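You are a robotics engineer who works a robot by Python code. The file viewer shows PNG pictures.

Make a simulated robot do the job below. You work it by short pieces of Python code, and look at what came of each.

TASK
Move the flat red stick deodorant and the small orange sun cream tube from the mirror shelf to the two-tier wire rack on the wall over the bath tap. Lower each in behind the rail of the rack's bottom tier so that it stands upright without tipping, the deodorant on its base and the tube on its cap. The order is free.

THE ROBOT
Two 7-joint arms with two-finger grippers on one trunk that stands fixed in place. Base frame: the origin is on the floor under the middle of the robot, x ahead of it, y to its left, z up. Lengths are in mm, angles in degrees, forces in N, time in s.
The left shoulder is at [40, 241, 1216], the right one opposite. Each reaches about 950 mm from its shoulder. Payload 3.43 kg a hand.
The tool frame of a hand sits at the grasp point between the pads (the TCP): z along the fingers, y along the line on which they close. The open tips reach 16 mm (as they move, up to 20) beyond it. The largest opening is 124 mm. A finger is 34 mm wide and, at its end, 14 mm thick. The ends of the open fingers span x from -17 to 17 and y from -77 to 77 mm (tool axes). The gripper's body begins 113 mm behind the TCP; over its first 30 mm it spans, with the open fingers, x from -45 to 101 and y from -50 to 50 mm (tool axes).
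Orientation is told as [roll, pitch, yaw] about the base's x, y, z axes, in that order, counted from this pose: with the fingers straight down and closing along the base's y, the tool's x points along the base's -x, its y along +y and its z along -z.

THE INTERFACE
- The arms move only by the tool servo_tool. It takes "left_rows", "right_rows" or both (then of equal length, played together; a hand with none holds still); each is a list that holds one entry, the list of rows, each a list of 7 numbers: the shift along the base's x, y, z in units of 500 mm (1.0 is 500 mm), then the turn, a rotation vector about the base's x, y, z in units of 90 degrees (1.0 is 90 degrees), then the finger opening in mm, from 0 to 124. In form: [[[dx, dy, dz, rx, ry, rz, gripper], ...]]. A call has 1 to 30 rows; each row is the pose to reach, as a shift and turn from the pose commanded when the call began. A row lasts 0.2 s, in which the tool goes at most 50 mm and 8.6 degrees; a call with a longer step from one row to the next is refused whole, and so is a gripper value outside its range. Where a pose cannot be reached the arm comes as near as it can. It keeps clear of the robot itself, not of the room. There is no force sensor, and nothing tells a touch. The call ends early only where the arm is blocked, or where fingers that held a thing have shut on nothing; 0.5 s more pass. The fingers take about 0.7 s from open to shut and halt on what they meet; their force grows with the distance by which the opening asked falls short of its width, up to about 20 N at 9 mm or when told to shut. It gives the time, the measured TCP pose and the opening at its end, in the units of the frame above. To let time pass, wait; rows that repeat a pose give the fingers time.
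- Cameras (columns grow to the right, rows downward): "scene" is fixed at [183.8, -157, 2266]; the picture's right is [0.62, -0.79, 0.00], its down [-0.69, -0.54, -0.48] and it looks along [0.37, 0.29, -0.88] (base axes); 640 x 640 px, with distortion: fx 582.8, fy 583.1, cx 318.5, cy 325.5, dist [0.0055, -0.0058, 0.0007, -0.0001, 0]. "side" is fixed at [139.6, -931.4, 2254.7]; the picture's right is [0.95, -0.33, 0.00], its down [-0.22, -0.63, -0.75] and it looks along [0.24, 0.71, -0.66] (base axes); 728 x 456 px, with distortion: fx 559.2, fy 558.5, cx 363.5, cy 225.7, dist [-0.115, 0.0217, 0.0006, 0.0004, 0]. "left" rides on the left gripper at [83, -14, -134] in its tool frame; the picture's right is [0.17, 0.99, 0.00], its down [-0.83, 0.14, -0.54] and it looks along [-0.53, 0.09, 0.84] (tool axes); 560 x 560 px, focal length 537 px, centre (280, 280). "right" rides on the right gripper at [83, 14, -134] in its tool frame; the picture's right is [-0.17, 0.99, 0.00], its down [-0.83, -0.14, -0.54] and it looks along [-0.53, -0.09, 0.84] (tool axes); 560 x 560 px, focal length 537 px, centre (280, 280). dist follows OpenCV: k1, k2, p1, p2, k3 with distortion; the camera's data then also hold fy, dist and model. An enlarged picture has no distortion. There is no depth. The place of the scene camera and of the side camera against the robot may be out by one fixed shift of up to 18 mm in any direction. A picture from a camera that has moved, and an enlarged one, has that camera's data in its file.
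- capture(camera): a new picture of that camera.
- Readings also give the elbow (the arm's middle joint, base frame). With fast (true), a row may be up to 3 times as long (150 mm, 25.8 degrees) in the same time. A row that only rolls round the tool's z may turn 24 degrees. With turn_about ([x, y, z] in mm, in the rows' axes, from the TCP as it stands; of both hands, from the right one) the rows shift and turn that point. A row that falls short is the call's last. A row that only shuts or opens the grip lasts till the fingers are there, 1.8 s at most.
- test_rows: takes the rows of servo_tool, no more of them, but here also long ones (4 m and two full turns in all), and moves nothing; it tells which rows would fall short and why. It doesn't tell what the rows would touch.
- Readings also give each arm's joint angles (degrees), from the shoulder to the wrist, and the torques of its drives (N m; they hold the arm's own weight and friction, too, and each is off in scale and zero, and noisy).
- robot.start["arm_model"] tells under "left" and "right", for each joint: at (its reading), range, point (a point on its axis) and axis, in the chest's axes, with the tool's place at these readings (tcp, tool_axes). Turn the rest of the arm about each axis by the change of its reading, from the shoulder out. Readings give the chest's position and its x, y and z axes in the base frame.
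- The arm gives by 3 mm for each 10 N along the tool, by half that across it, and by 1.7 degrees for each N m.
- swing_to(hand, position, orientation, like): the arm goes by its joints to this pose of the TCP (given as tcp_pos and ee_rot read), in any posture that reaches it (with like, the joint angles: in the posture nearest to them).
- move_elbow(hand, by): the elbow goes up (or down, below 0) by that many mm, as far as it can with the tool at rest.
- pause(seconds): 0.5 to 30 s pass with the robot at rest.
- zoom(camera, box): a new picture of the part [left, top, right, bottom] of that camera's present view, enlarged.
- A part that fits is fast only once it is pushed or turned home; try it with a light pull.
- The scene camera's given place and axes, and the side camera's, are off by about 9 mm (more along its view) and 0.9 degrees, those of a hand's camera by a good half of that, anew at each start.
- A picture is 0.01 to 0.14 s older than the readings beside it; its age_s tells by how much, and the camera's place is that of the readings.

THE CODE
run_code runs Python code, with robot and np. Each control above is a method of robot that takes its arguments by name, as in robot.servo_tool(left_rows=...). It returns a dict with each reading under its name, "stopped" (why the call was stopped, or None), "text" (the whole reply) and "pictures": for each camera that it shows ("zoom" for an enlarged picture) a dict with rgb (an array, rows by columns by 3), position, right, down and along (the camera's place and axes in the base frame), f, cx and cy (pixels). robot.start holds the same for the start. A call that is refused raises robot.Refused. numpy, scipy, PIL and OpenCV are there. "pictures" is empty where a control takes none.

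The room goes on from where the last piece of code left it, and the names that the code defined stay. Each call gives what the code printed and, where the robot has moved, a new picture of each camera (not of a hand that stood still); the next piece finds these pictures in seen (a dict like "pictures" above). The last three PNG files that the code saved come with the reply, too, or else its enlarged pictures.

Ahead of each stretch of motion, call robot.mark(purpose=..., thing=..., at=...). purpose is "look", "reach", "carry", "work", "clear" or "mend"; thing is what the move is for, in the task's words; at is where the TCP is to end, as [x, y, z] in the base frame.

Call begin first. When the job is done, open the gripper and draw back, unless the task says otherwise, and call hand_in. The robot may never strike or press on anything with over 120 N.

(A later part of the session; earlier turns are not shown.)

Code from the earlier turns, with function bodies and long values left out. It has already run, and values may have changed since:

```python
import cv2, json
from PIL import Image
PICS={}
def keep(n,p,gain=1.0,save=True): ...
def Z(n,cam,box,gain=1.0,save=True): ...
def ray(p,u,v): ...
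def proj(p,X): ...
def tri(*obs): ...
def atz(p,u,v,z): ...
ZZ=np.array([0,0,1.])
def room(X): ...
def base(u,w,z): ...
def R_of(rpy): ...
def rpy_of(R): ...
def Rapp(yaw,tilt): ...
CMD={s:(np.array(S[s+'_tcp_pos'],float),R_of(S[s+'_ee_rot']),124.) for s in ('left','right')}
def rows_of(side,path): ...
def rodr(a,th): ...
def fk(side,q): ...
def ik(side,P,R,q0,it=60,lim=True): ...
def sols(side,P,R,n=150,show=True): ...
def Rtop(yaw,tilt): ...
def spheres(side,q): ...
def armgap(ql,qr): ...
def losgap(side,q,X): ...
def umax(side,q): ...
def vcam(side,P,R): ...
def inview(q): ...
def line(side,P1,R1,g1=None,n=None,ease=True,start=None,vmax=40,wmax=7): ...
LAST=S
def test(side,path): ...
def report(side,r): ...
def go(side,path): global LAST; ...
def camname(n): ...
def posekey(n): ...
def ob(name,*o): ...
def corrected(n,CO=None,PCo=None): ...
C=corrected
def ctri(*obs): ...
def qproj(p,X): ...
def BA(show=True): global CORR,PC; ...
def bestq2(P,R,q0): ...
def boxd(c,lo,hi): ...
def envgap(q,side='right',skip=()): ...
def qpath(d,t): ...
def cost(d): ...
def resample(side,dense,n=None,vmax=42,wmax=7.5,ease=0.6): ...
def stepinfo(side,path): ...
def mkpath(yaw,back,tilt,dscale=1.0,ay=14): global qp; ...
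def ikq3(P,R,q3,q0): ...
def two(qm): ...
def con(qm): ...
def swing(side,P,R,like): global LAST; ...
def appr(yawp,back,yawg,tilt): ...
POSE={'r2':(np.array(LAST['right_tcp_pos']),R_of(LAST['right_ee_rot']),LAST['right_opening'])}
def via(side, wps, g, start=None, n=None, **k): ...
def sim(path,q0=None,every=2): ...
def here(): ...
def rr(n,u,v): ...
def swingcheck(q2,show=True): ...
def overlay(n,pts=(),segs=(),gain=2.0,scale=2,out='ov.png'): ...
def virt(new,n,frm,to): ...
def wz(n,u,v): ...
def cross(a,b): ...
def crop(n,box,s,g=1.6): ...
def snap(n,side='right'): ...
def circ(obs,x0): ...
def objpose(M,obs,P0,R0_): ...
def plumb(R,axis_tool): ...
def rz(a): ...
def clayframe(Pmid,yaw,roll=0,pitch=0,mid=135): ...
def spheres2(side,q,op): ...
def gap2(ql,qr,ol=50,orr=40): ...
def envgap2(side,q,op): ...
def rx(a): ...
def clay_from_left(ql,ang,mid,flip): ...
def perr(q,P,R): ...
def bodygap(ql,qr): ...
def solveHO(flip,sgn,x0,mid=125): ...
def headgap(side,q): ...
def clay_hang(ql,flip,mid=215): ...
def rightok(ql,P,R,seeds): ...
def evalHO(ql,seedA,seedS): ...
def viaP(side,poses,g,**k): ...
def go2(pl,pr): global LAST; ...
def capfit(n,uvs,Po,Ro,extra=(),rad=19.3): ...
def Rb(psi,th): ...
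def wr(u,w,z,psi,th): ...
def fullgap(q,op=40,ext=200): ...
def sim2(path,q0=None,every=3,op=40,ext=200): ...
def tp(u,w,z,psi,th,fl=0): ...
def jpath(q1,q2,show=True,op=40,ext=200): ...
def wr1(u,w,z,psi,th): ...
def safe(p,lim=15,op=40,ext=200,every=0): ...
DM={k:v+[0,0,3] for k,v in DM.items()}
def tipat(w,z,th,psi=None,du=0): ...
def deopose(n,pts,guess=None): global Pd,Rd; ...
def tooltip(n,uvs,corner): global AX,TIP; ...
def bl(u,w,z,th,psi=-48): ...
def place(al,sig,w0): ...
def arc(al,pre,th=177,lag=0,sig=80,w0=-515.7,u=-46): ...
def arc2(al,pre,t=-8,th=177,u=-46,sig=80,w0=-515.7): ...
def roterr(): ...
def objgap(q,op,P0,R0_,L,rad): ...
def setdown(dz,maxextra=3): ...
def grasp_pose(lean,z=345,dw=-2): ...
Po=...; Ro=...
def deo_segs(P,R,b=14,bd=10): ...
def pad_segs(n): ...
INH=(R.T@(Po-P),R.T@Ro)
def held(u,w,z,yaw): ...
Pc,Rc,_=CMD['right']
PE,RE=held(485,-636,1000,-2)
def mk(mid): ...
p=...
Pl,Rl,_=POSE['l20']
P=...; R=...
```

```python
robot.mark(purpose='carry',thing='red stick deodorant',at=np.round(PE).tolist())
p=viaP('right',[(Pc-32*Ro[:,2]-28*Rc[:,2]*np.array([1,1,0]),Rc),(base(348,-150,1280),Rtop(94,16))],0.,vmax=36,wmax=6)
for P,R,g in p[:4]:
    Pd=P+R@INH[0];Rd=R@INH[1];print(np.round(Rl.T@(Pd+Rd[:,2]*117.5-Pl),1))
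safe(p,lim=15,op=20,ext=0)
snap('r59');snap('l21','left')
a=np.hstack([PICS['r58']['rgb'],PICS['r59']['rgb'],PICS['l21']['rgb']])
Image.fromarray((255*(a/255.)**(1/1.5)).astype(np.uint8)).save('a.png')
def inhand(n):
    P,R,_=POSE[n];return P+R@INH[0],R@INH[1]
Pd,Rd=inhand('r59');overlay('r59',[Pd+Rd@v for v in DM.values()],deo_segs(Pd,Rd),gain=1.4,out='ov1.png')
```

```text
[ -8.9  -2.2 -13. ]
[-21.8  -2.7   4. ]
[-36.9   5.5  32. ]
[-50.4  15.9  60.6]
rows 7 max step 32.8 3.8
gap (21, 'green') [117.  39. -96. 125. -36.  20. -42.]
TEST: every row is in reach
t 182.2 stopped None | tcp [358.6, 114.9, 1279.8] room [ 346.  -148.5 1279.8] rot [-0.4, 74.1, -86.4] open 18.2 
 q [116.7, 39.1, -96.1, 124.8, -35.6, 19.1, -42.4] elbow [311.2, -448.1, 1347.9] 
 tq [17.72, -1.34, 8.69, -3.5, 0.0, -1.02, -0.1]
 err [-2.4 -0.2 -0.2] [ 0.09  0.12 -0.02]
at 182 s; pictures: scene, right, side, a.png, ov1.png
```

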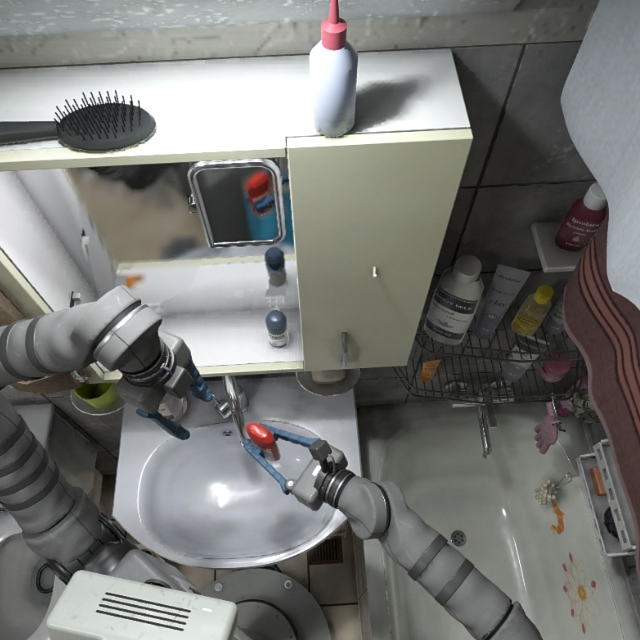

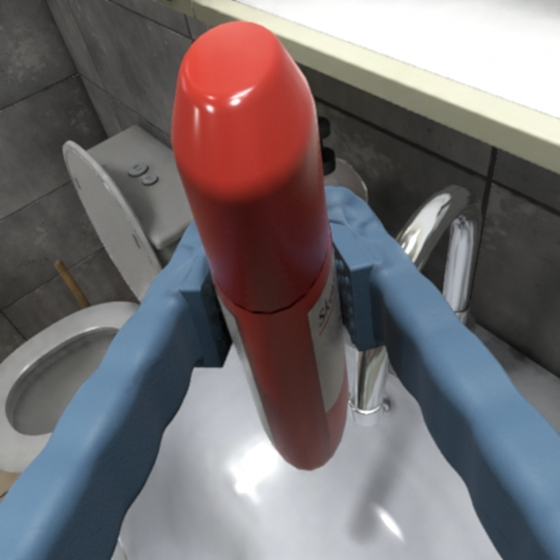

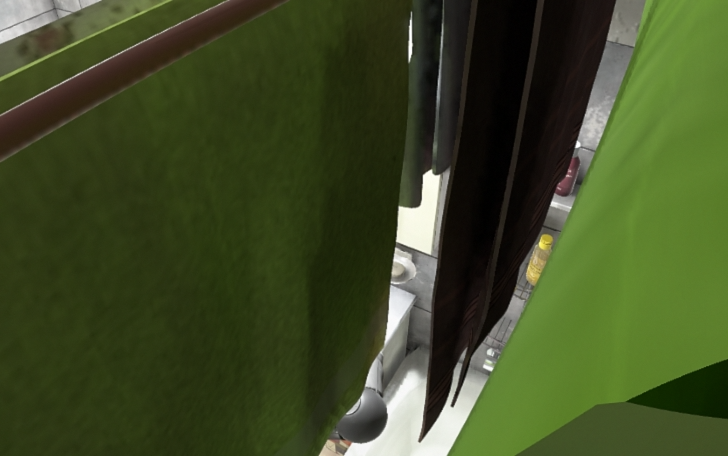

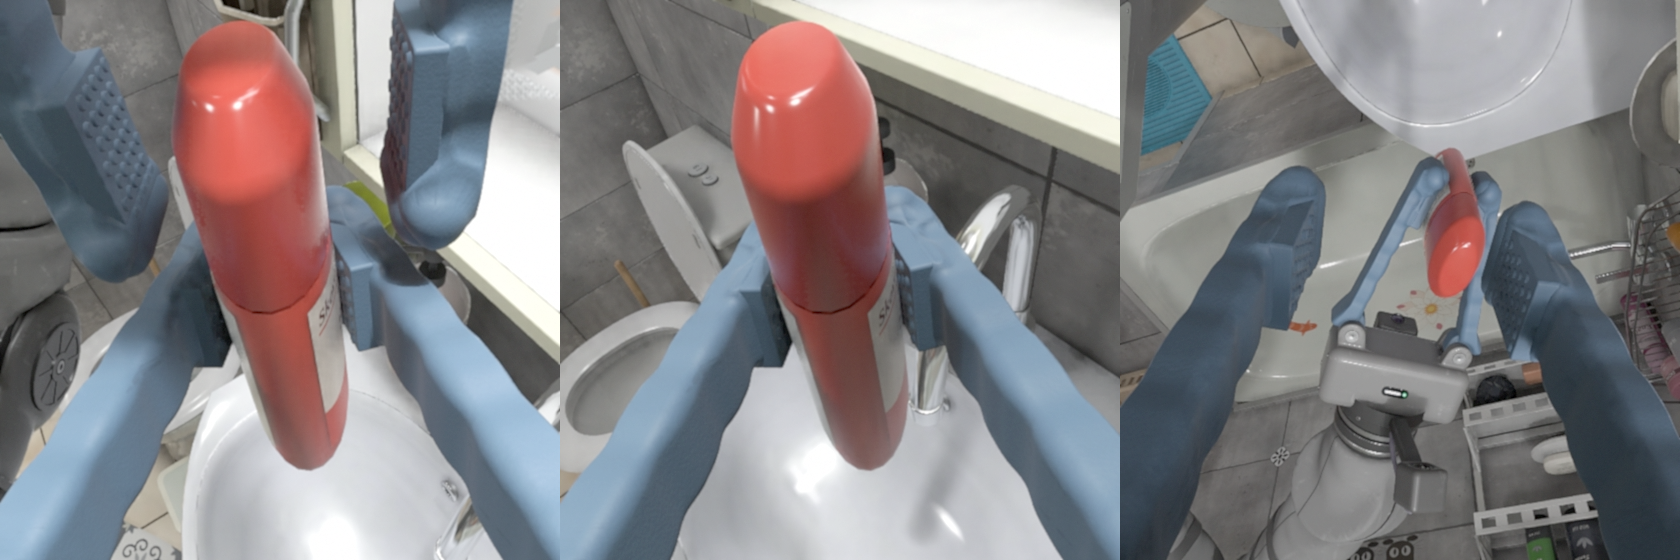

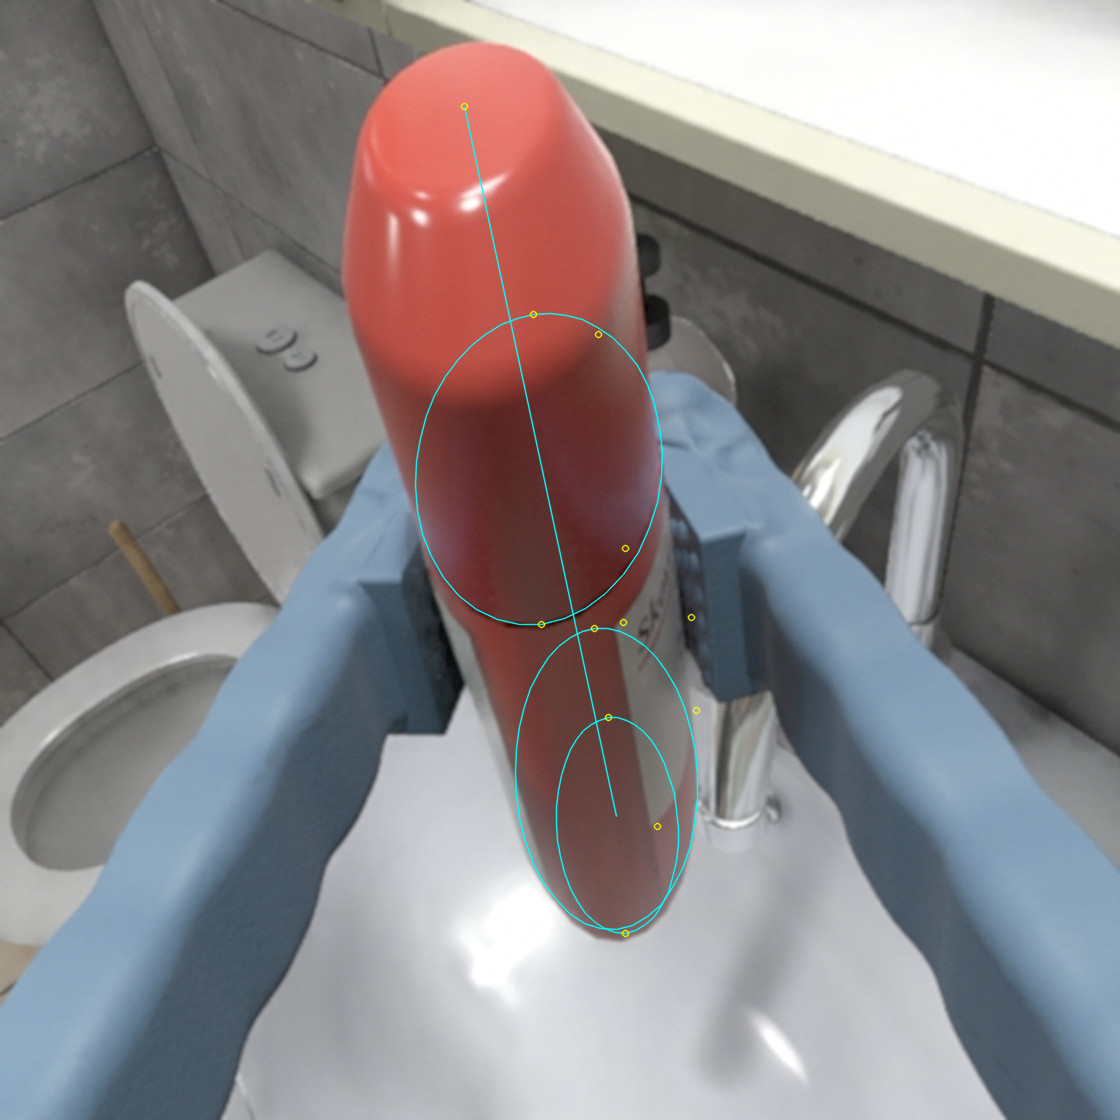

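```python
Z('z28','scene',[215,390,321,496],save=False)
overlay('z28',[Pd+Rd@DM[k] for k in('top','dL','dR','clL','clR')],deo_segs(Pd,Rd),gain=1.2,scale=1,out='ov0.png')
p=viaP('right',[(base(375,-260,1180),Rtop(74,14)),(base(420,-410,1100),Rtop(43,12)),(PE,RE)],0.,vmax=36,wmax=6)
r=safe(p,lim=25,op=20,ext=0)
snap('r60')
Pd,Rd=inhand('r60');print(np.round(room(Pd),1),np.round(Rd[:,2],3))
WW=[-486,-506,-526,-546,-566,-586,-606,-626,-645.5,-665,-685]
wires=[(base(560,w,927.5),base(640,w,927.5)) for w in WW]
overlay('r60',[base(548,-530,970),base(533,-630,970)],deo_segs(Pd,Rd)+wires,gain=1.8,out='ov1.png')
Z('z29','scene',[390,320,530,460],gain=1.8)
```

```text
rows 20 max step 34.0 5.7
gap (62, 'lowtier') [ 107.   23. -135.   91.   27.  -67.  -35.]
TEST: every row is in reach
t 186.7 stopped None | tcp [795.5, -161.9, 1051.1] room [ 494.2 -644.1 1051.1] rot [-0.2, 77.6, 177.8] open 18.2 
 q [99.8, 27.8, -122.8, 90.9, 25.5, -68.1, -45.9] elbow [375.6, -389.1, 1256.4] 
 tq [25.38, -1.72, 9.18, -2.83, -1.27, -0.99, -0.17]
 err [ 0.4 -0.4 -0.5] [ 0.03  0.12 -0.  ]
[ 486.7 -634.5 1001.2] [ 0.004 -0.002  1.   ]
at 187 s; pictures: scene, right, side, ov0.png, ov1.png, z29.png
```

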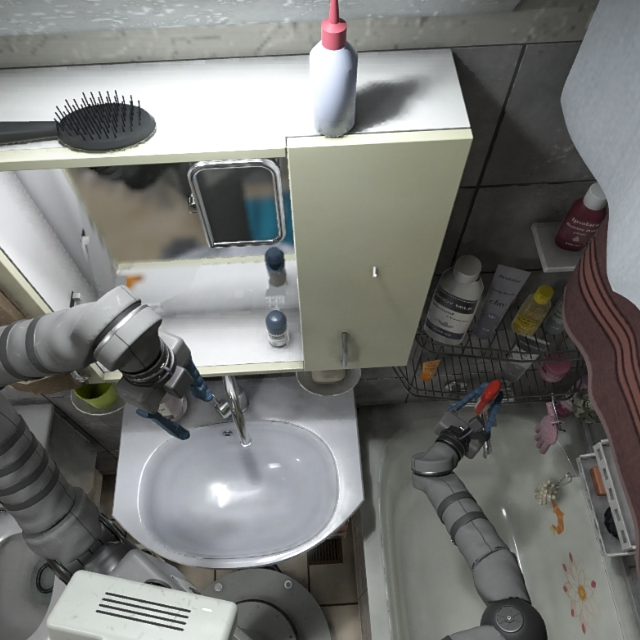

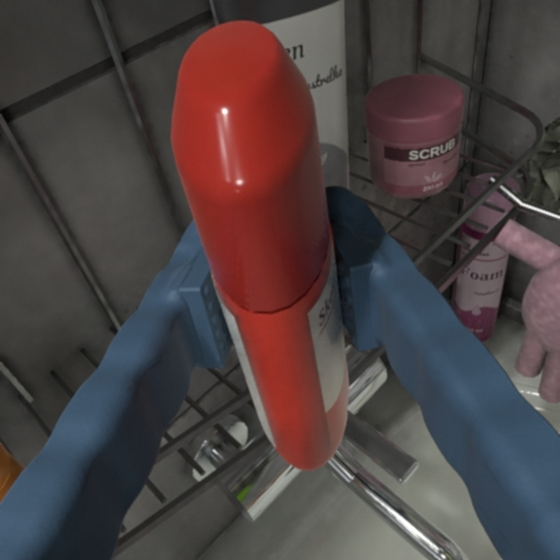

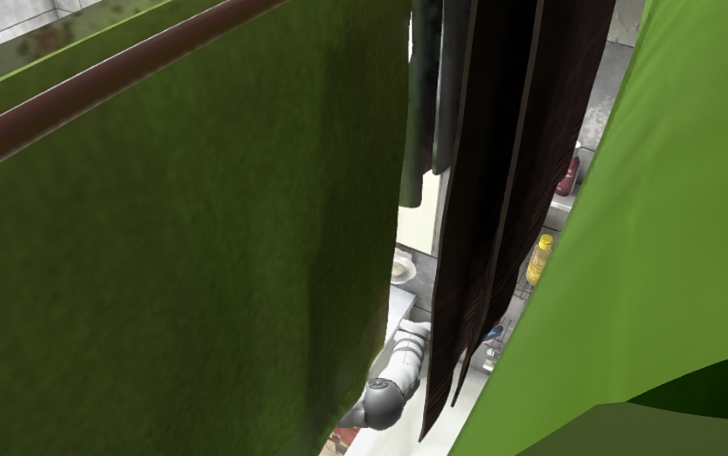

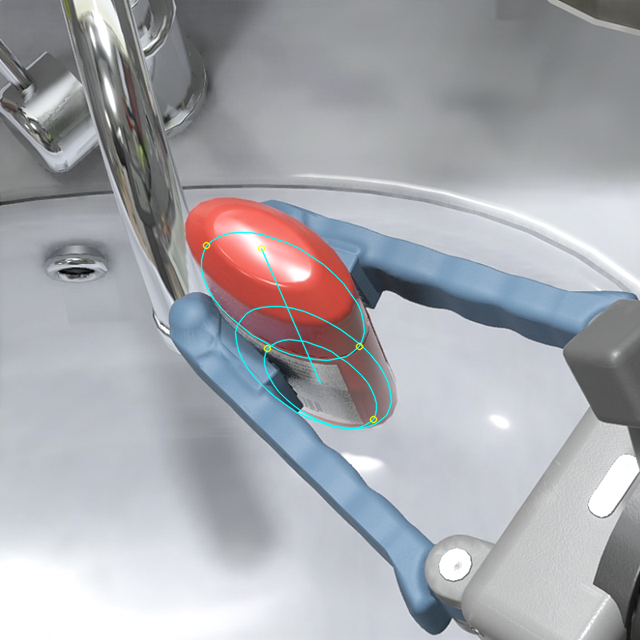

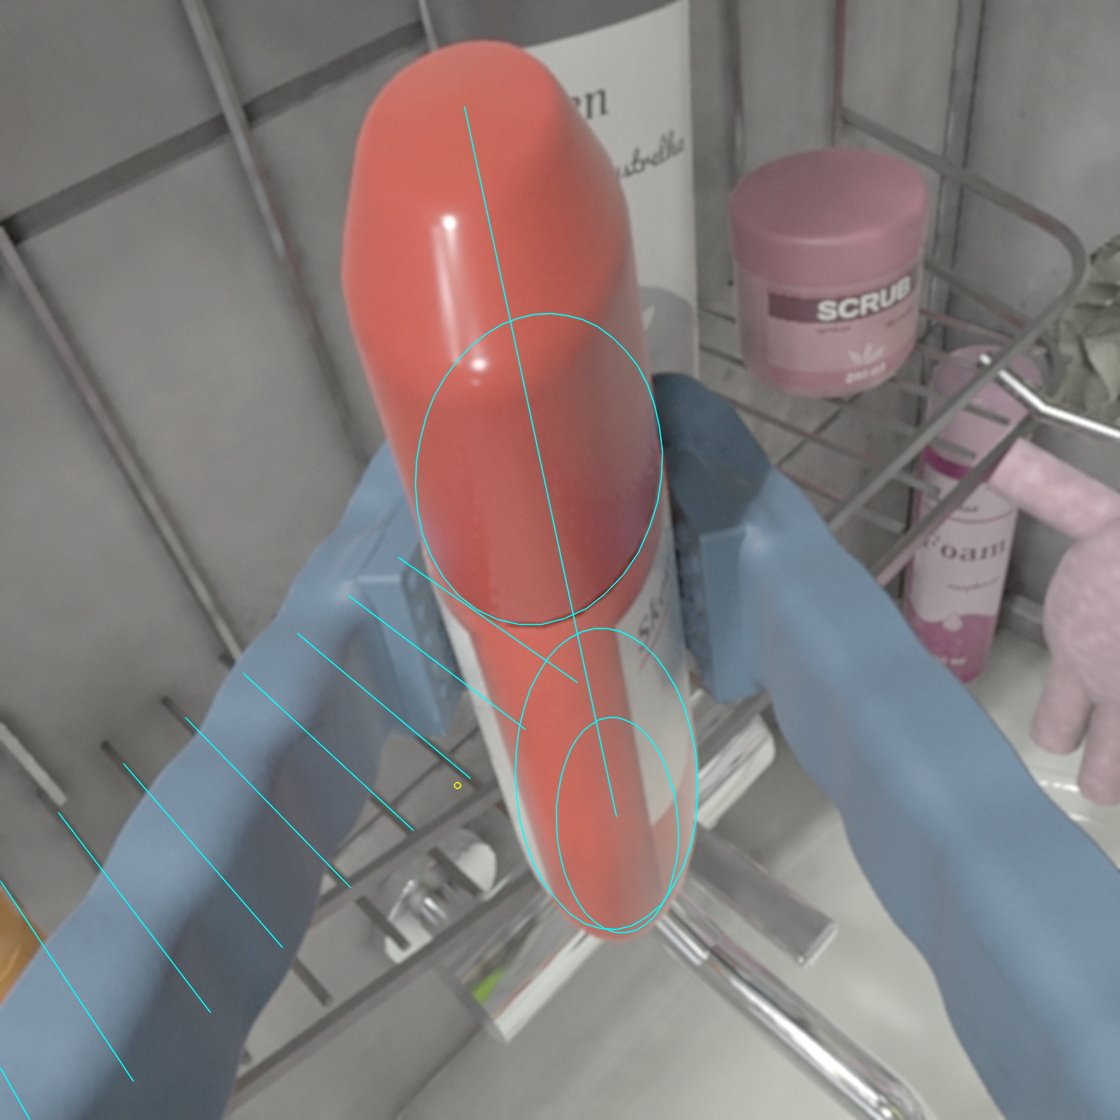

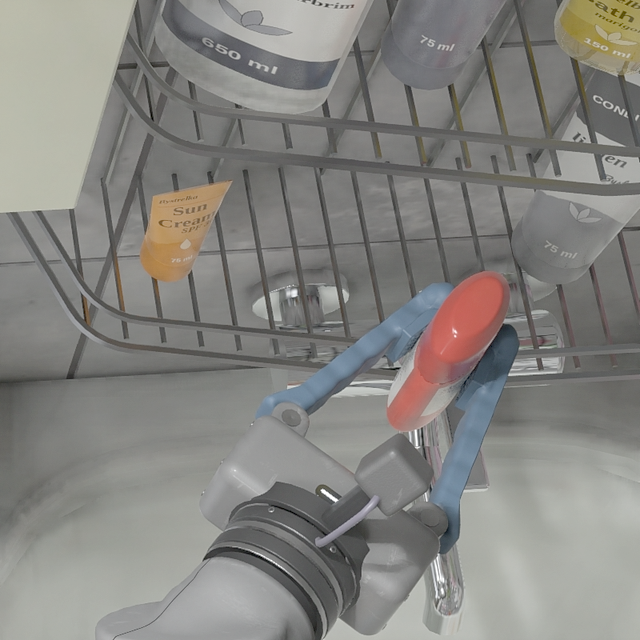

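```python
def cray(n,uv):
    p=C(n);d=np.array(p['along'])+(uv[0]-p['cx'])/p['f']*np.array(p['right'])+(uv[1]-p['cy'])/p['f']*np.array(p['down']);return np.array(p['position']),d/np.linalg.norm(d)
def tooltri(obs):
    A=np.zeros((3,3));b=np.zeros(3);L=[]
    for n,m,uv in obs:
        o,d=cray(n,uv);P,R,_=POSE[m];o=R.T@(o-P);d=R.T@d;M=np.eye(3)-np.outer(d,d);A+=M;b+=M@o;L.append((o,M))
    X=np.linalg.solve(A,b);return np.round(X,1),[round(np.linalg.norm(M@(X-o)),1) for o,M in L]
print('box L',tooltri([('l20','r58',(221,380)),('l21','r59',(257,311))]))
print('box R',tooltri([('l20','r58',(286,384)),('l21','r59',(297,318))]))
print('edge mid',tooltri([('l20','r58',(220,412)),('l21','r59',(254,329))]))
print('pivot L',tooltri([('l20','r58',(155,439)),('l21','r59',(231,336))]))
print('pivot R',tooltri([('l20','r58',(352,455)),('l21','r59',(340,356))]))
for uv in [(160,455),(200,425),(245,397),(425,255),(500,180)]:
    o,d=cray('r60',uv);print('rail',np.round(room(o+d*(967-o[2])/d[2]),1))
for uv in [(150,321),(250,332),(340,340),(540,353)]:
    o,d=cray('z29',uv);print('rail z29',np.round(room(o+d*(967-o[2])/d[2]),1))
PF,RF=held(592,-636,931,-2)
for v in [(-45,-20,-113),(-28,-52,-113),(-17,30,-50),(-17,30,-40),(0,-34,18),(0,34,18)]: print(v,np.round(room(PF+RF@np.array(v,float)),1))
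a=np.hstack([cv2.resize(PICS['l20']['rgb'][300:560,110:400],(725,650),interpolation=cv2.INTER_CUBIC),cv2.resize(PICS['l21']['rgb'][270:426,190:364],(725,650),interpolation=cv2.INTER_CUBIC)])
Image.fromarray((255*(a/255.)**(1/1.7)).astype(np.uint8)).save('a.png')
```

```text
box L (array([ -39.1,  -14.6, -111.8]), [np.float64(0.1), np.float64(0.1)])
box R (array([ -34.5,   15.9, -108. ]), [np.float64(0.0), np.float64(0.0)])
edge mid (array([ -31.3,  -13.9, -123.8]), [np.float64(0.4), np.float64(0.4)])
pivot L (array([  13.2,  -36.2, -107.1]), [np.float64(0.1), np.float64(0.1)])
pivot R (array([ 24.2,  36.5, -98.8]), [np.float64(0.2), np.float64(0.2)])
rail [ 534.5 -594.2  967. ]
rail [ 532.4 -613.1  967. ]
rail [ 527.7 -634.   967. ]
rail [ 517.8 -747.7  967. ]
rail [ 519.6 -821.4  967. ]
rail z29 [ 547.8 -512.1  967. ]
rail z29 [ 538.6 -563.8  967. ]
rail z29 [ 531.5 -610.2  967. ]
rail z29 [ 518.5 -713.2  967. ]
(-45, -20, -113) [ 527.  -547.   962.7]
(-28, -52, -113) [ 551.4 -526.1  979.3]
(-17, 30, -50) [ 542.2 -629.7  976.7]
(-17, 30, -40) [ 549.4 -636.3  974.5]
(0, -34, 18) [ 637.1 -630.6  978.8]
(0, 34, 18) [ 590.7 -680.4  978.8]
at 187 s; pictures: a.png
```

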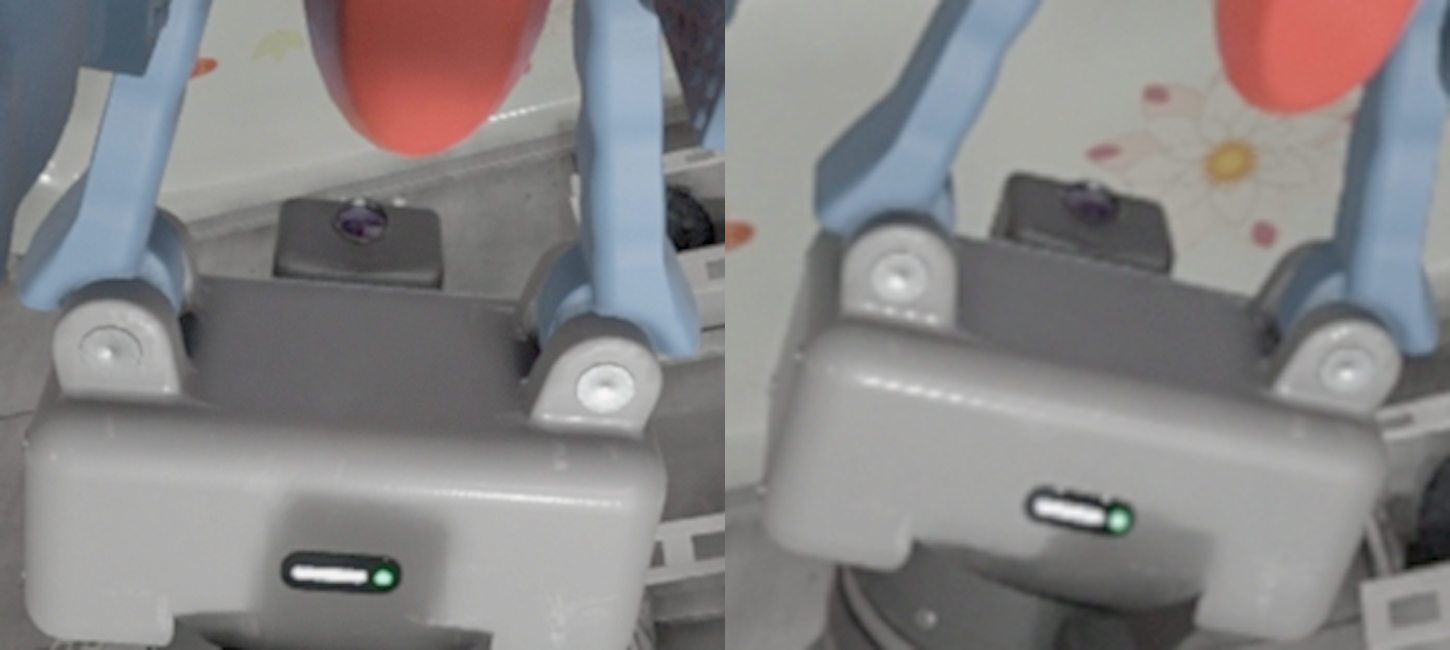

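```python
PF,RF=held(590,-636.5,931,-2)
robot.mark(purpose='carry',thing='red stick deodorant',at=np.round(PF).tolist())
p=viaP('right',[held(566,-636.5,998,-2),held(588,-636.5,975,-2),held(590,-636.5,939,-2)],0.,vmax=18,wmax=5)
print([np.round(room(P+R@INH[0])).tolist() for P,R,g in p])
stepinfo('right',p);t=test('right',p)
if 'every row' in t['text']: go('right',p)
snap('r61')
Pd,Rd=inhand('r61');print(np.round(room(Pd),1),np.round(Rd[:,2],3))
wires=[(base(540,w,927.5),base(645,w,927.5)) for w in WW]
overlay('r61',[base(548,-530,970),base(533,-630,970)],deo_segs(Pd,Rd)+wires,gain=1.8,out='ov1.png')
Z('z30','scene',[410,320,516,426],gain=1.8)
```

```text
[[490.0, -636.0, 1000.0], [501.0, -636.0, 1000.0], [518.0, -636.0, 1000.0], [535.0, -636.0, 1000.0], [552.0, -636.0, 999.0], [569.0, -636.0, 998.0], [582.0, -636.0, 987.0], [588.0, -636.0, 972.0], [590.0, -636.0, 955.0], [590.0, -636.0, 944.0], [590.0, -636.0, 939.0]]
rows 11 max step 16.9 0.0
TEST: every row is in reach
t 189.3 stopped None | tcp [873.0, -92.1, 990.3] room [ 598.4 -642.2  990.3] rot [-0.2, 77.6, 177.8] open 18.2 
 q [88.9, 9.6, -122.4, 59.3, 22.1, -54.8, -48.3] elbow [405.2, -276.5, 1194.4] 
 tq [27.55, -1.62, 7.05, -3.56, -1.25, -0.77, -0.17]
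 err [-1.6  0.9 -0.3] [ 0.03  0.12 -0.  ]
[ 589.7 -633.9  939.1] [ 0.003 -0.001  1.   ]
at 189 s; pictures: scene, right, side, ov1.png, z30.png
```

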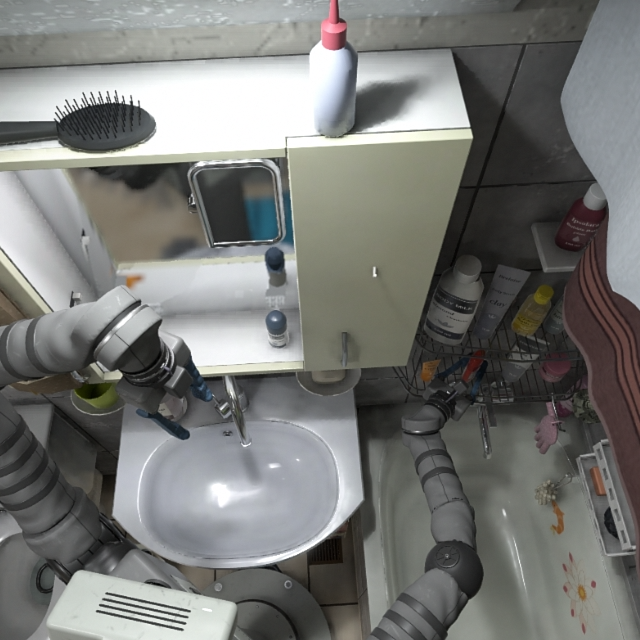

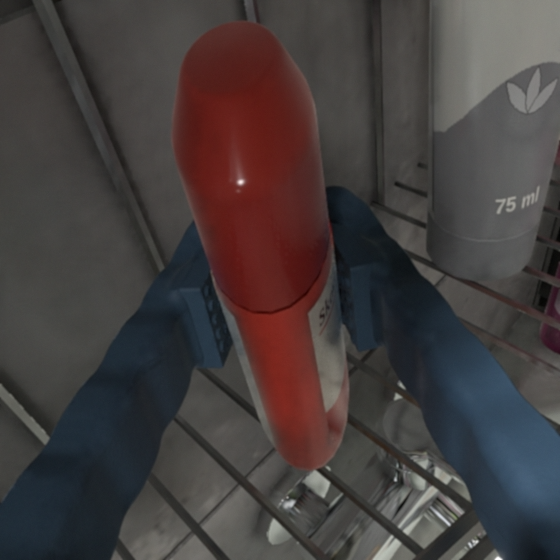

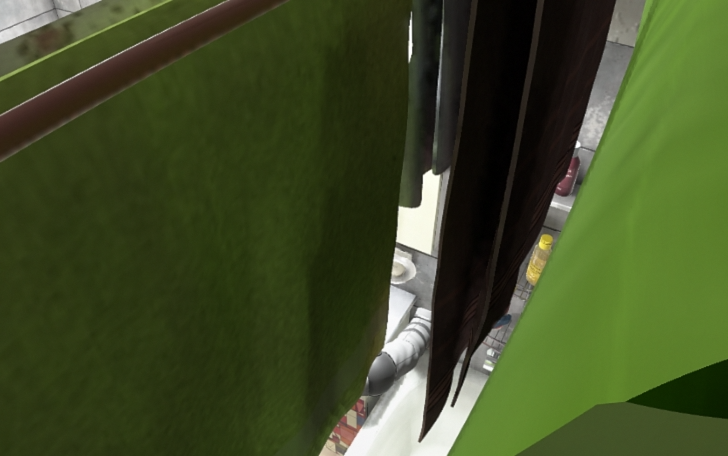

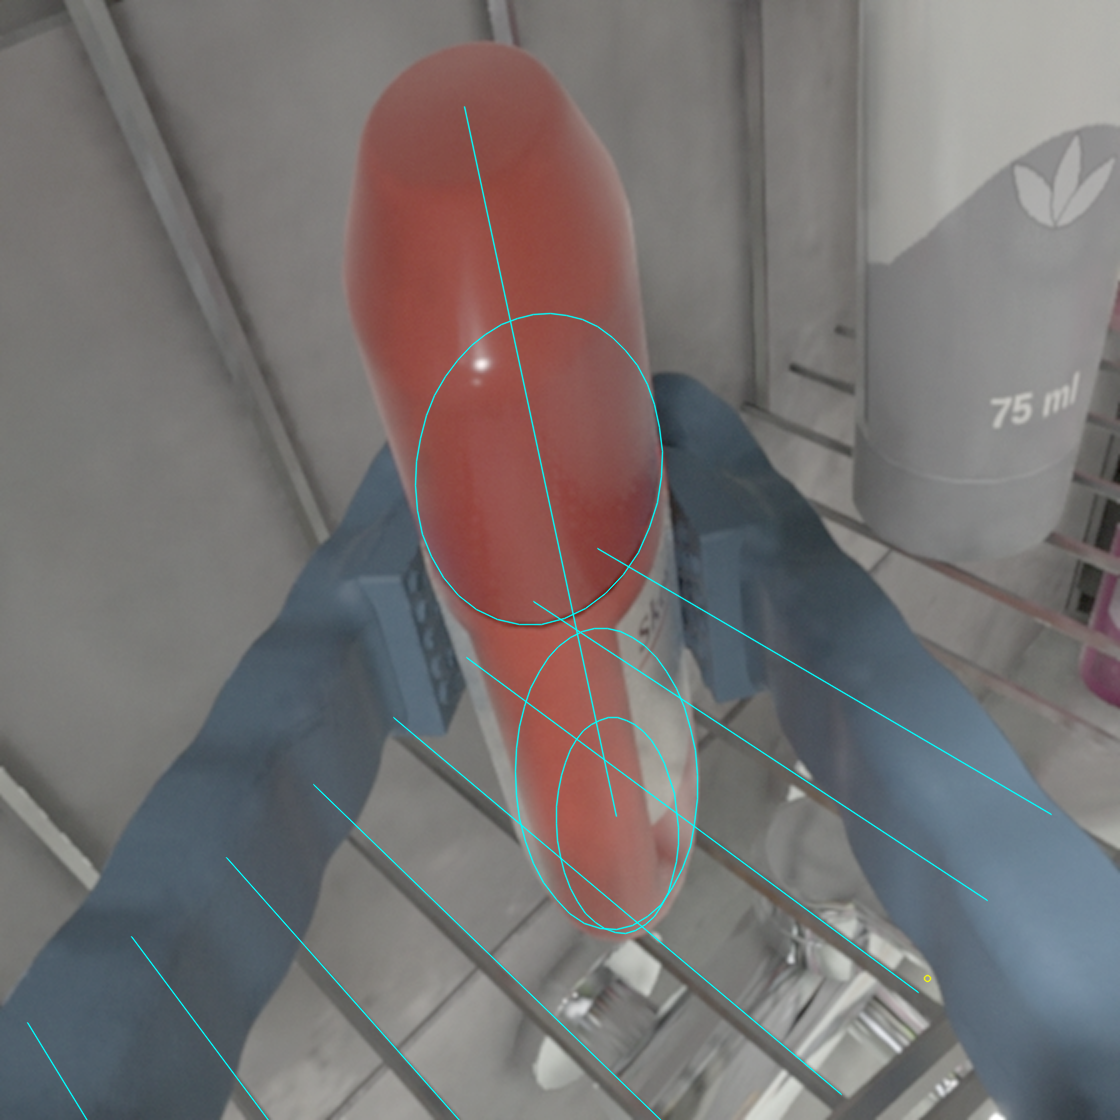

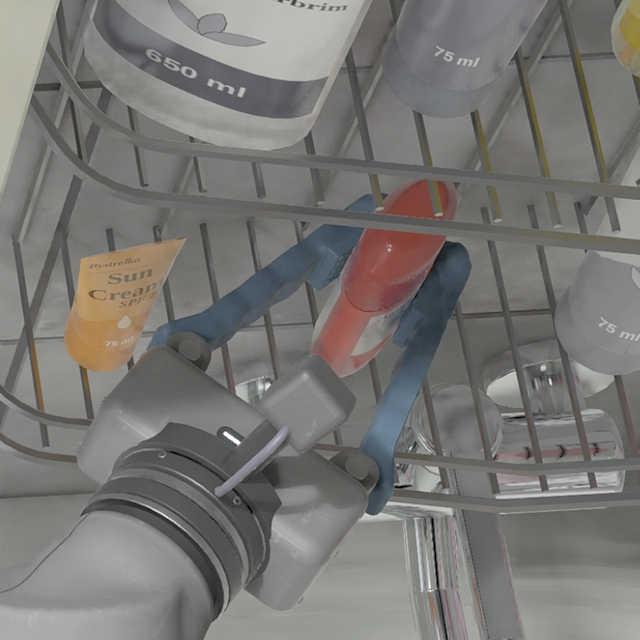

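```python
ok=setdown(8,maxextra=2);print(ok)
snap('r62')
Pd,Rd=inhand('r62');print(np.round(room(Pd),1),np.round(Rd[:,2],3))
overlay('r62',[],deo_segs(Pd,Rd)+wires,gain=1.8,out='ov1.png')
Z('z31','scene',[410,320,516,426],gain=1.8)
Z('r62a','right',[200,340,420,560],gain=1.8)
```

```text
t 190.3 stopped None | tcp [874.7, -94.7, 982.3] room [ 598.  -645.3  982.3] rot [-0.1, 77.6, 177.9] open 18.2 
 q [88.0, 9.2, -122.4, 58.2, 21.3, -54.4, -47.9] elbow [406.0, -275.7, 1186.0] 
 tq [27.41, -0.85, 6.95, -3.56, -1.3, -0.85, -0.1]
 err [ 0.1 -1.7 -0.3] [ 0.01  0.12 -0.  ]
t 190.8 stopped None | tcp [875.7, -92.8, 981.5] room [ 600.  -644.5  981.5] rot [-0.2, 77.6, 177.9] open 18.2 
 q [87.9, 9.2, -122.4, 58.0, 21.1, -54.3, -47.8] elbow [404.8, -274.3, 1185.7] 
 tq [27.38, -1.62, 6.86, -3.56, -1.28, -0.83, -0.12]
 err [1.1 0.2 0.4] [0.03 0.12 0.1 ]
t 191.7 stopped None | tcp [873.9, -94.3, 979.9] room [ 597.7 -644.5  979.9] rot [-0.1, 77.6, 177.9] open 18.2 
 q [88.2, 8.7, -123.9, 57.7, 21.3, -54.2, -46.6] elbow [404.5, -274.2, 1187.3] 
 tq [27.62, -1.43, 6.42, -3.47, -0.97, -0.75, -0.15]
 err [-0.7 -1.3  0.3] [ 0.01  0.12 -0.  ]
False
[ 592.3 -636.2  929.9] [ 0.001 -0.     1.   ]
at 192 s; pictures: scene, right, side, ov1.png, z31.png, r62a.png
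```

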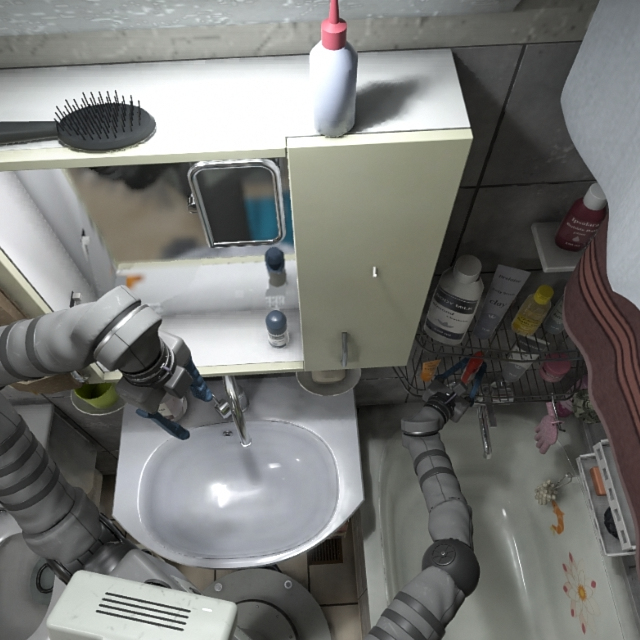

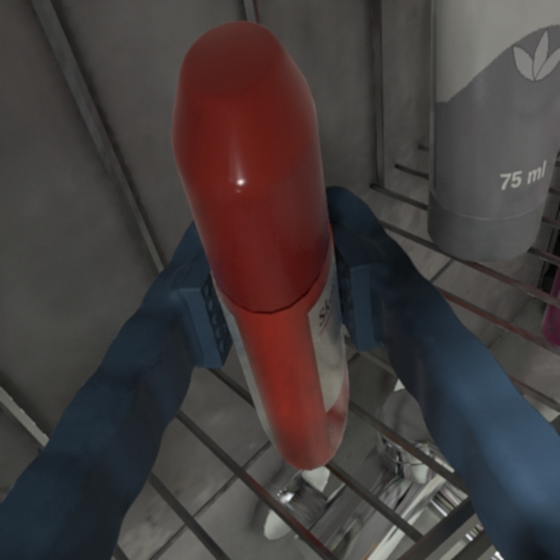

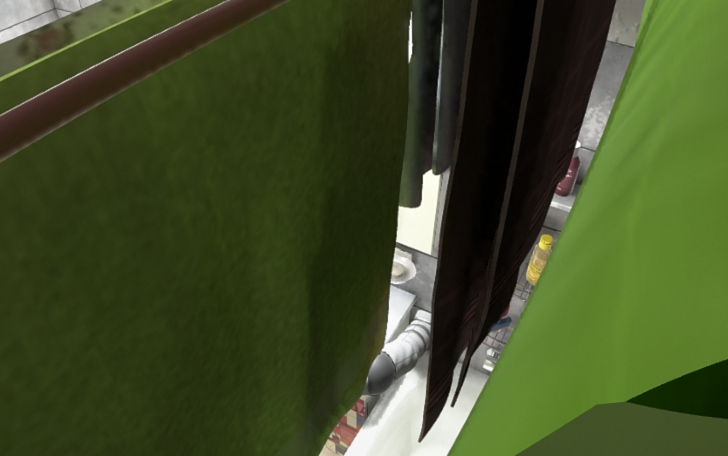

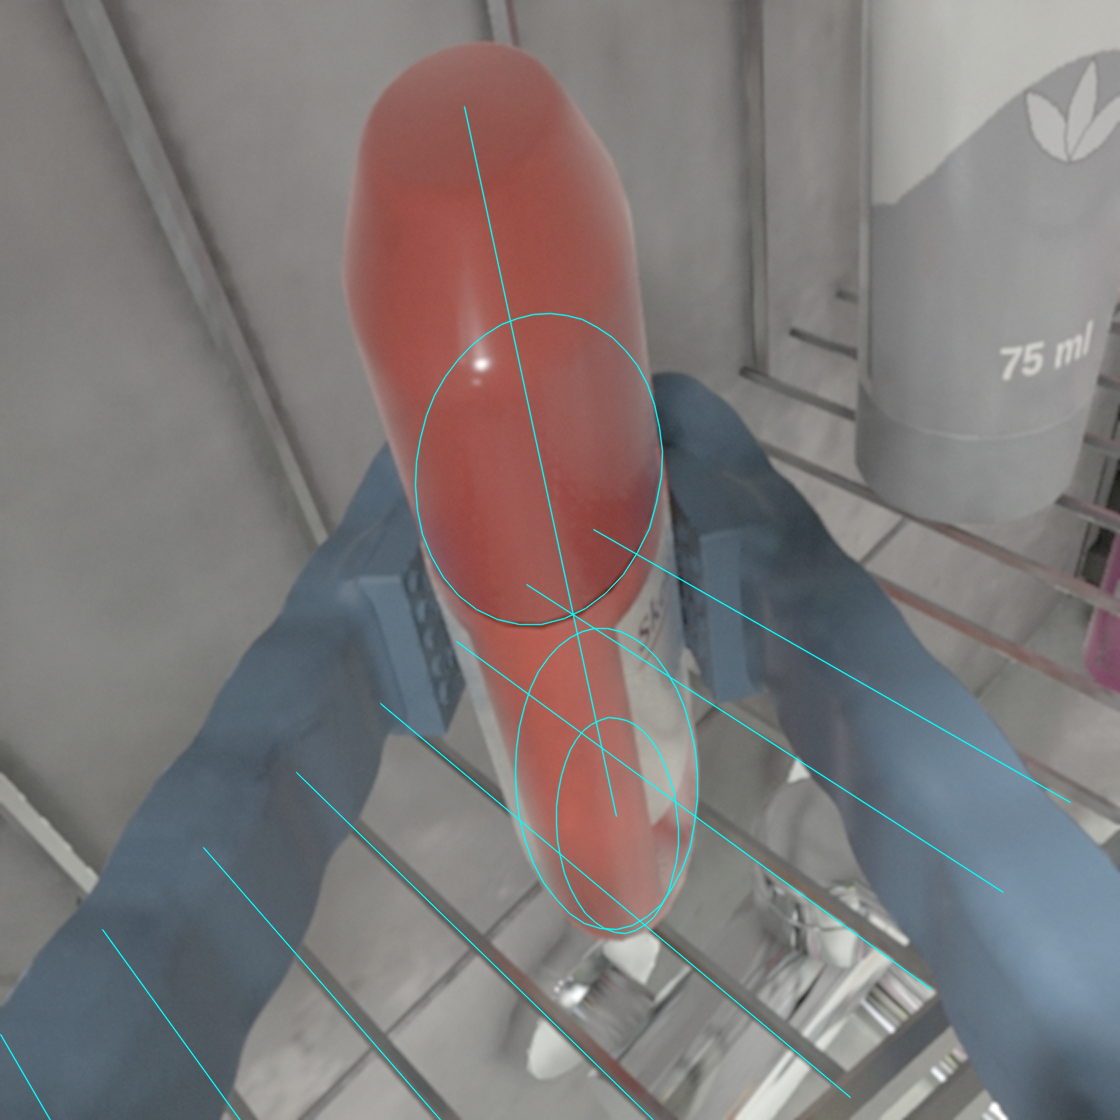

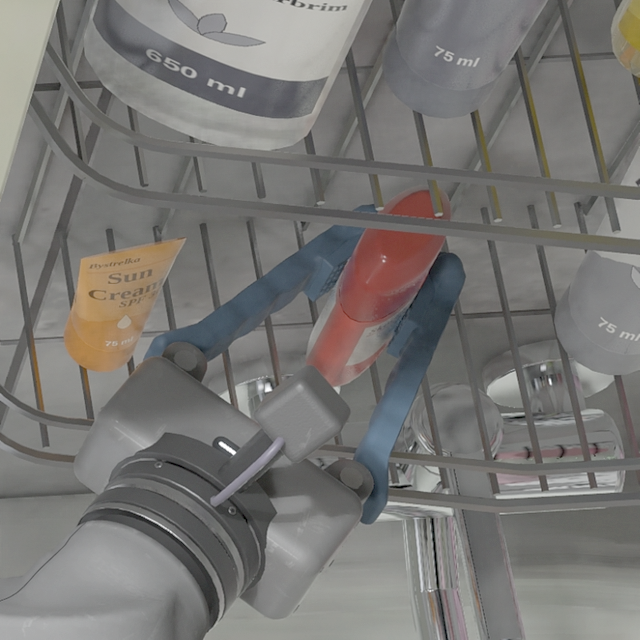

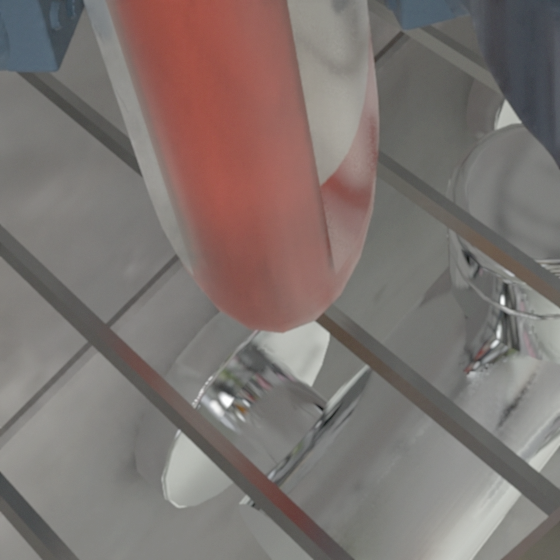

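```python
for k in range(2):
    r=go('right',line('right',CMD['right'][0]-1.5*ZZ,CMD['right'][1],n=1))
    if r['right_joint torques'][0]<26: print('touch');break
snap('r63')
Pd,Rd=inhand('r63');print(np.round(room(Pd),1),np.round(Rd[:,2],3))
overlay('r63',[],deo_segs(Pd,Rd)+wires,gain=1.8,out='ov1.png')
Z('z32','scene',[410,320,516,426],gain=1.8)
Z('r63a','right',[200,340,420,560],gain=1.8)
```

```text
t 192.5 stopped None | tcp [873.8, -94.3, 979.9] room [ 597.6 -644.4  979.9] rot [-0.1, 77.7, 177.9] open 18.2 
 q [88.2, 8.7, -123.9, 57.7, 21.3, -54.2, -46.5] elbow [404.3, -269.9, 1186.0] 
 tq [24.35, -1.38, 5.98, -3.31, -0.58, -0.42, -0.16]
 err [-0.8 -1.3  1.8] [ 0.01  0.02 -0.  ]
touch
[ 592.4 -636.2  929.9] [ 0. -0.  1.]
at 193 s; pictures: scene, side, ov1.png, z32.png, r63a.png
```

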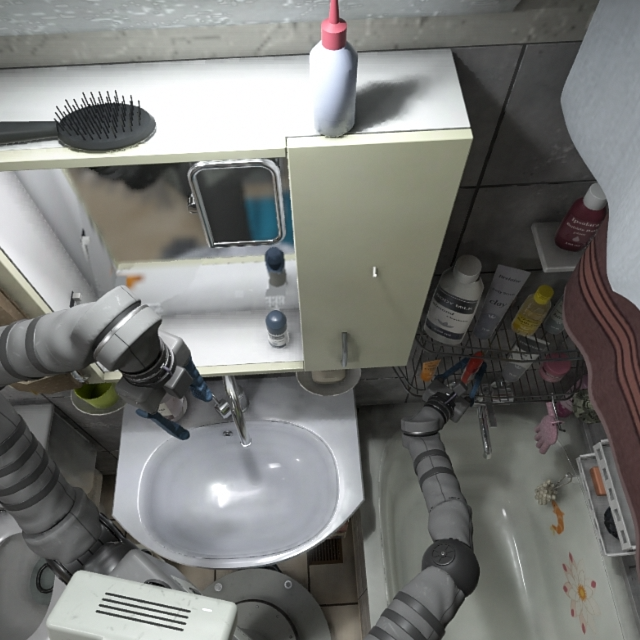

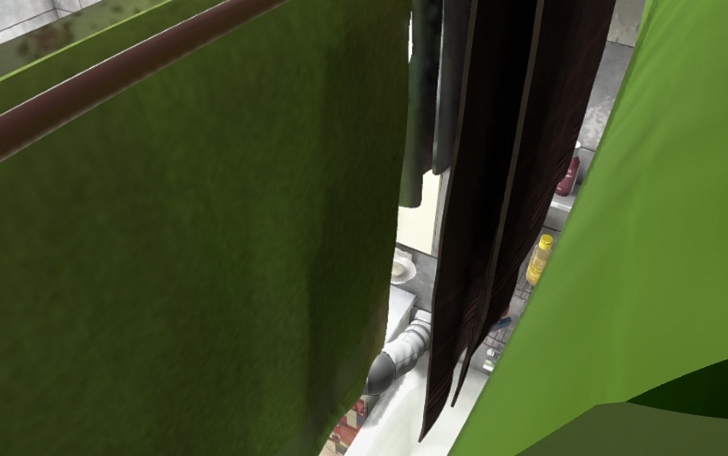

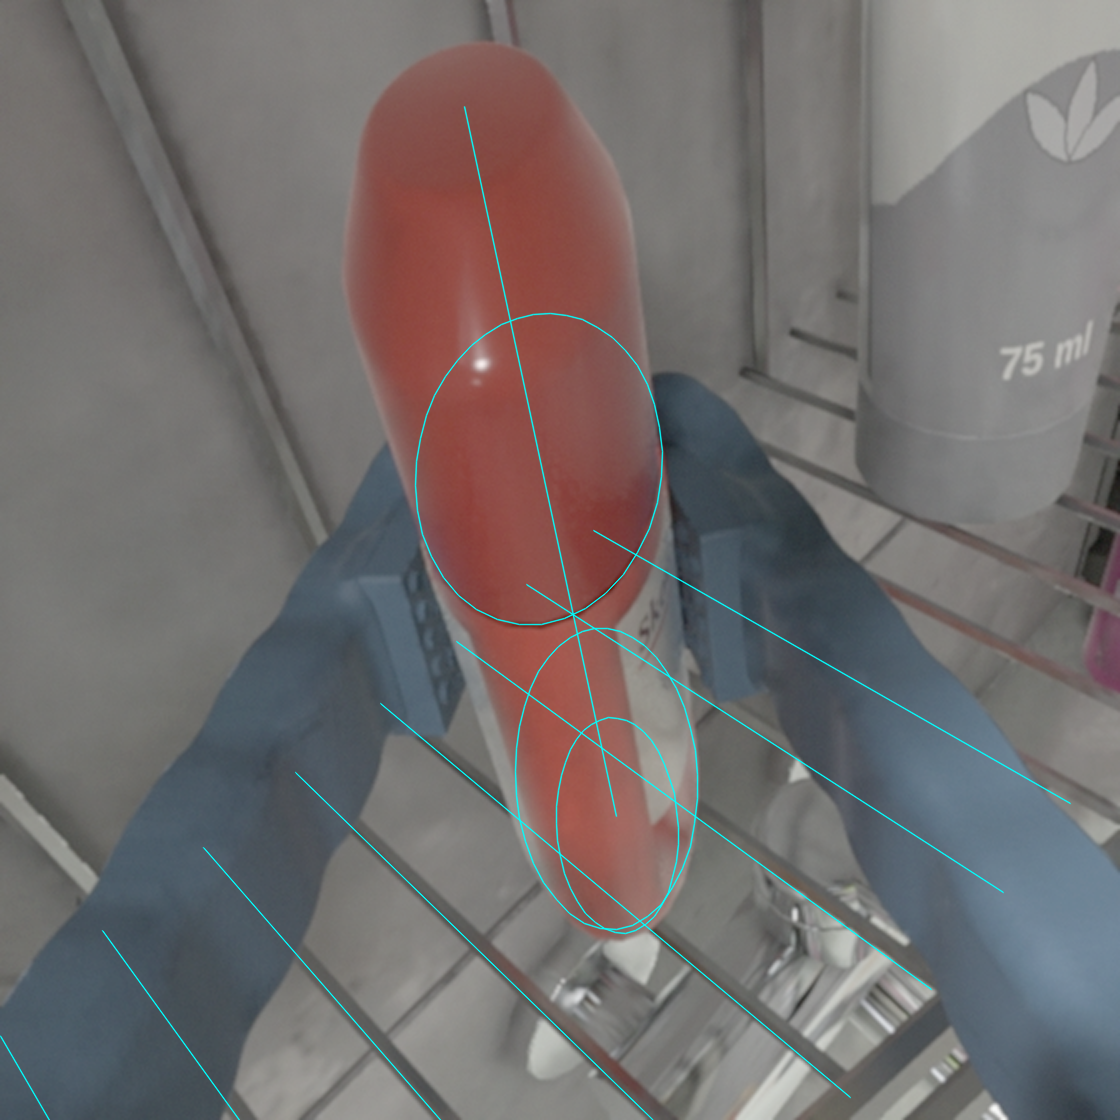

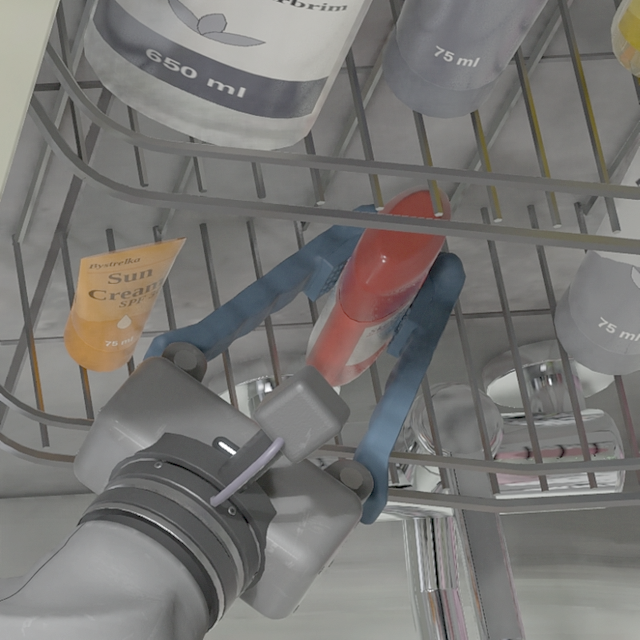

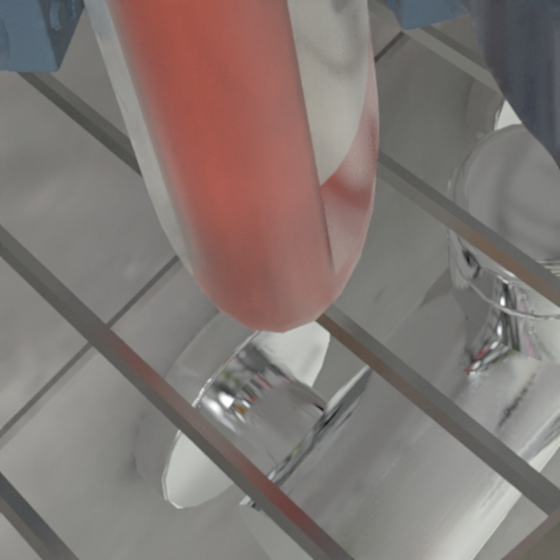

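```python
Pc,Rc,_=CMD['right']
robot.mark(purpose='clear',thing='red stick deodorant',at=np.round(Pc).tolist())
go('right',[(Pc+0.8*ZZ,Rc,14.),(Pc+1.2*ZZ,Rc,19.),(Pc+1.2*ZZ,Rc,24.),(Pc+1.2*ZZ,Rc,30.)])
snap('r64')
a=np.hstack([PICS['r63']['rgb'],PICS['r64']['rgb']])
Image.fromarray((255*(a/255.)**(1/1.8)).astype(np.uint8)).save('a.png')
Z('z33','scene',[410,320,516,426],gain=1.8)
```

```text
t 194.5 stopped None | tcp [874.1, -94.0, 978.2] room [ 598.  -644.4  978.2] rot [-0.3, 77.6, 177.8] open 30.2 
 q [88.1, 8.8, -123.8, 57.7, 21.2, -54.1, -46.6] elbow [404.3, -269.9, 1186.0] 
 tq [27.56, -0.74, 6.49, -3.22, -1.03, -0.73, -0.2]
 err [-0.5 -1.  -1.1] [0.05 0.12 0.09]
at 195 s; pictures: scene, right, side, a.png, z33.png
```

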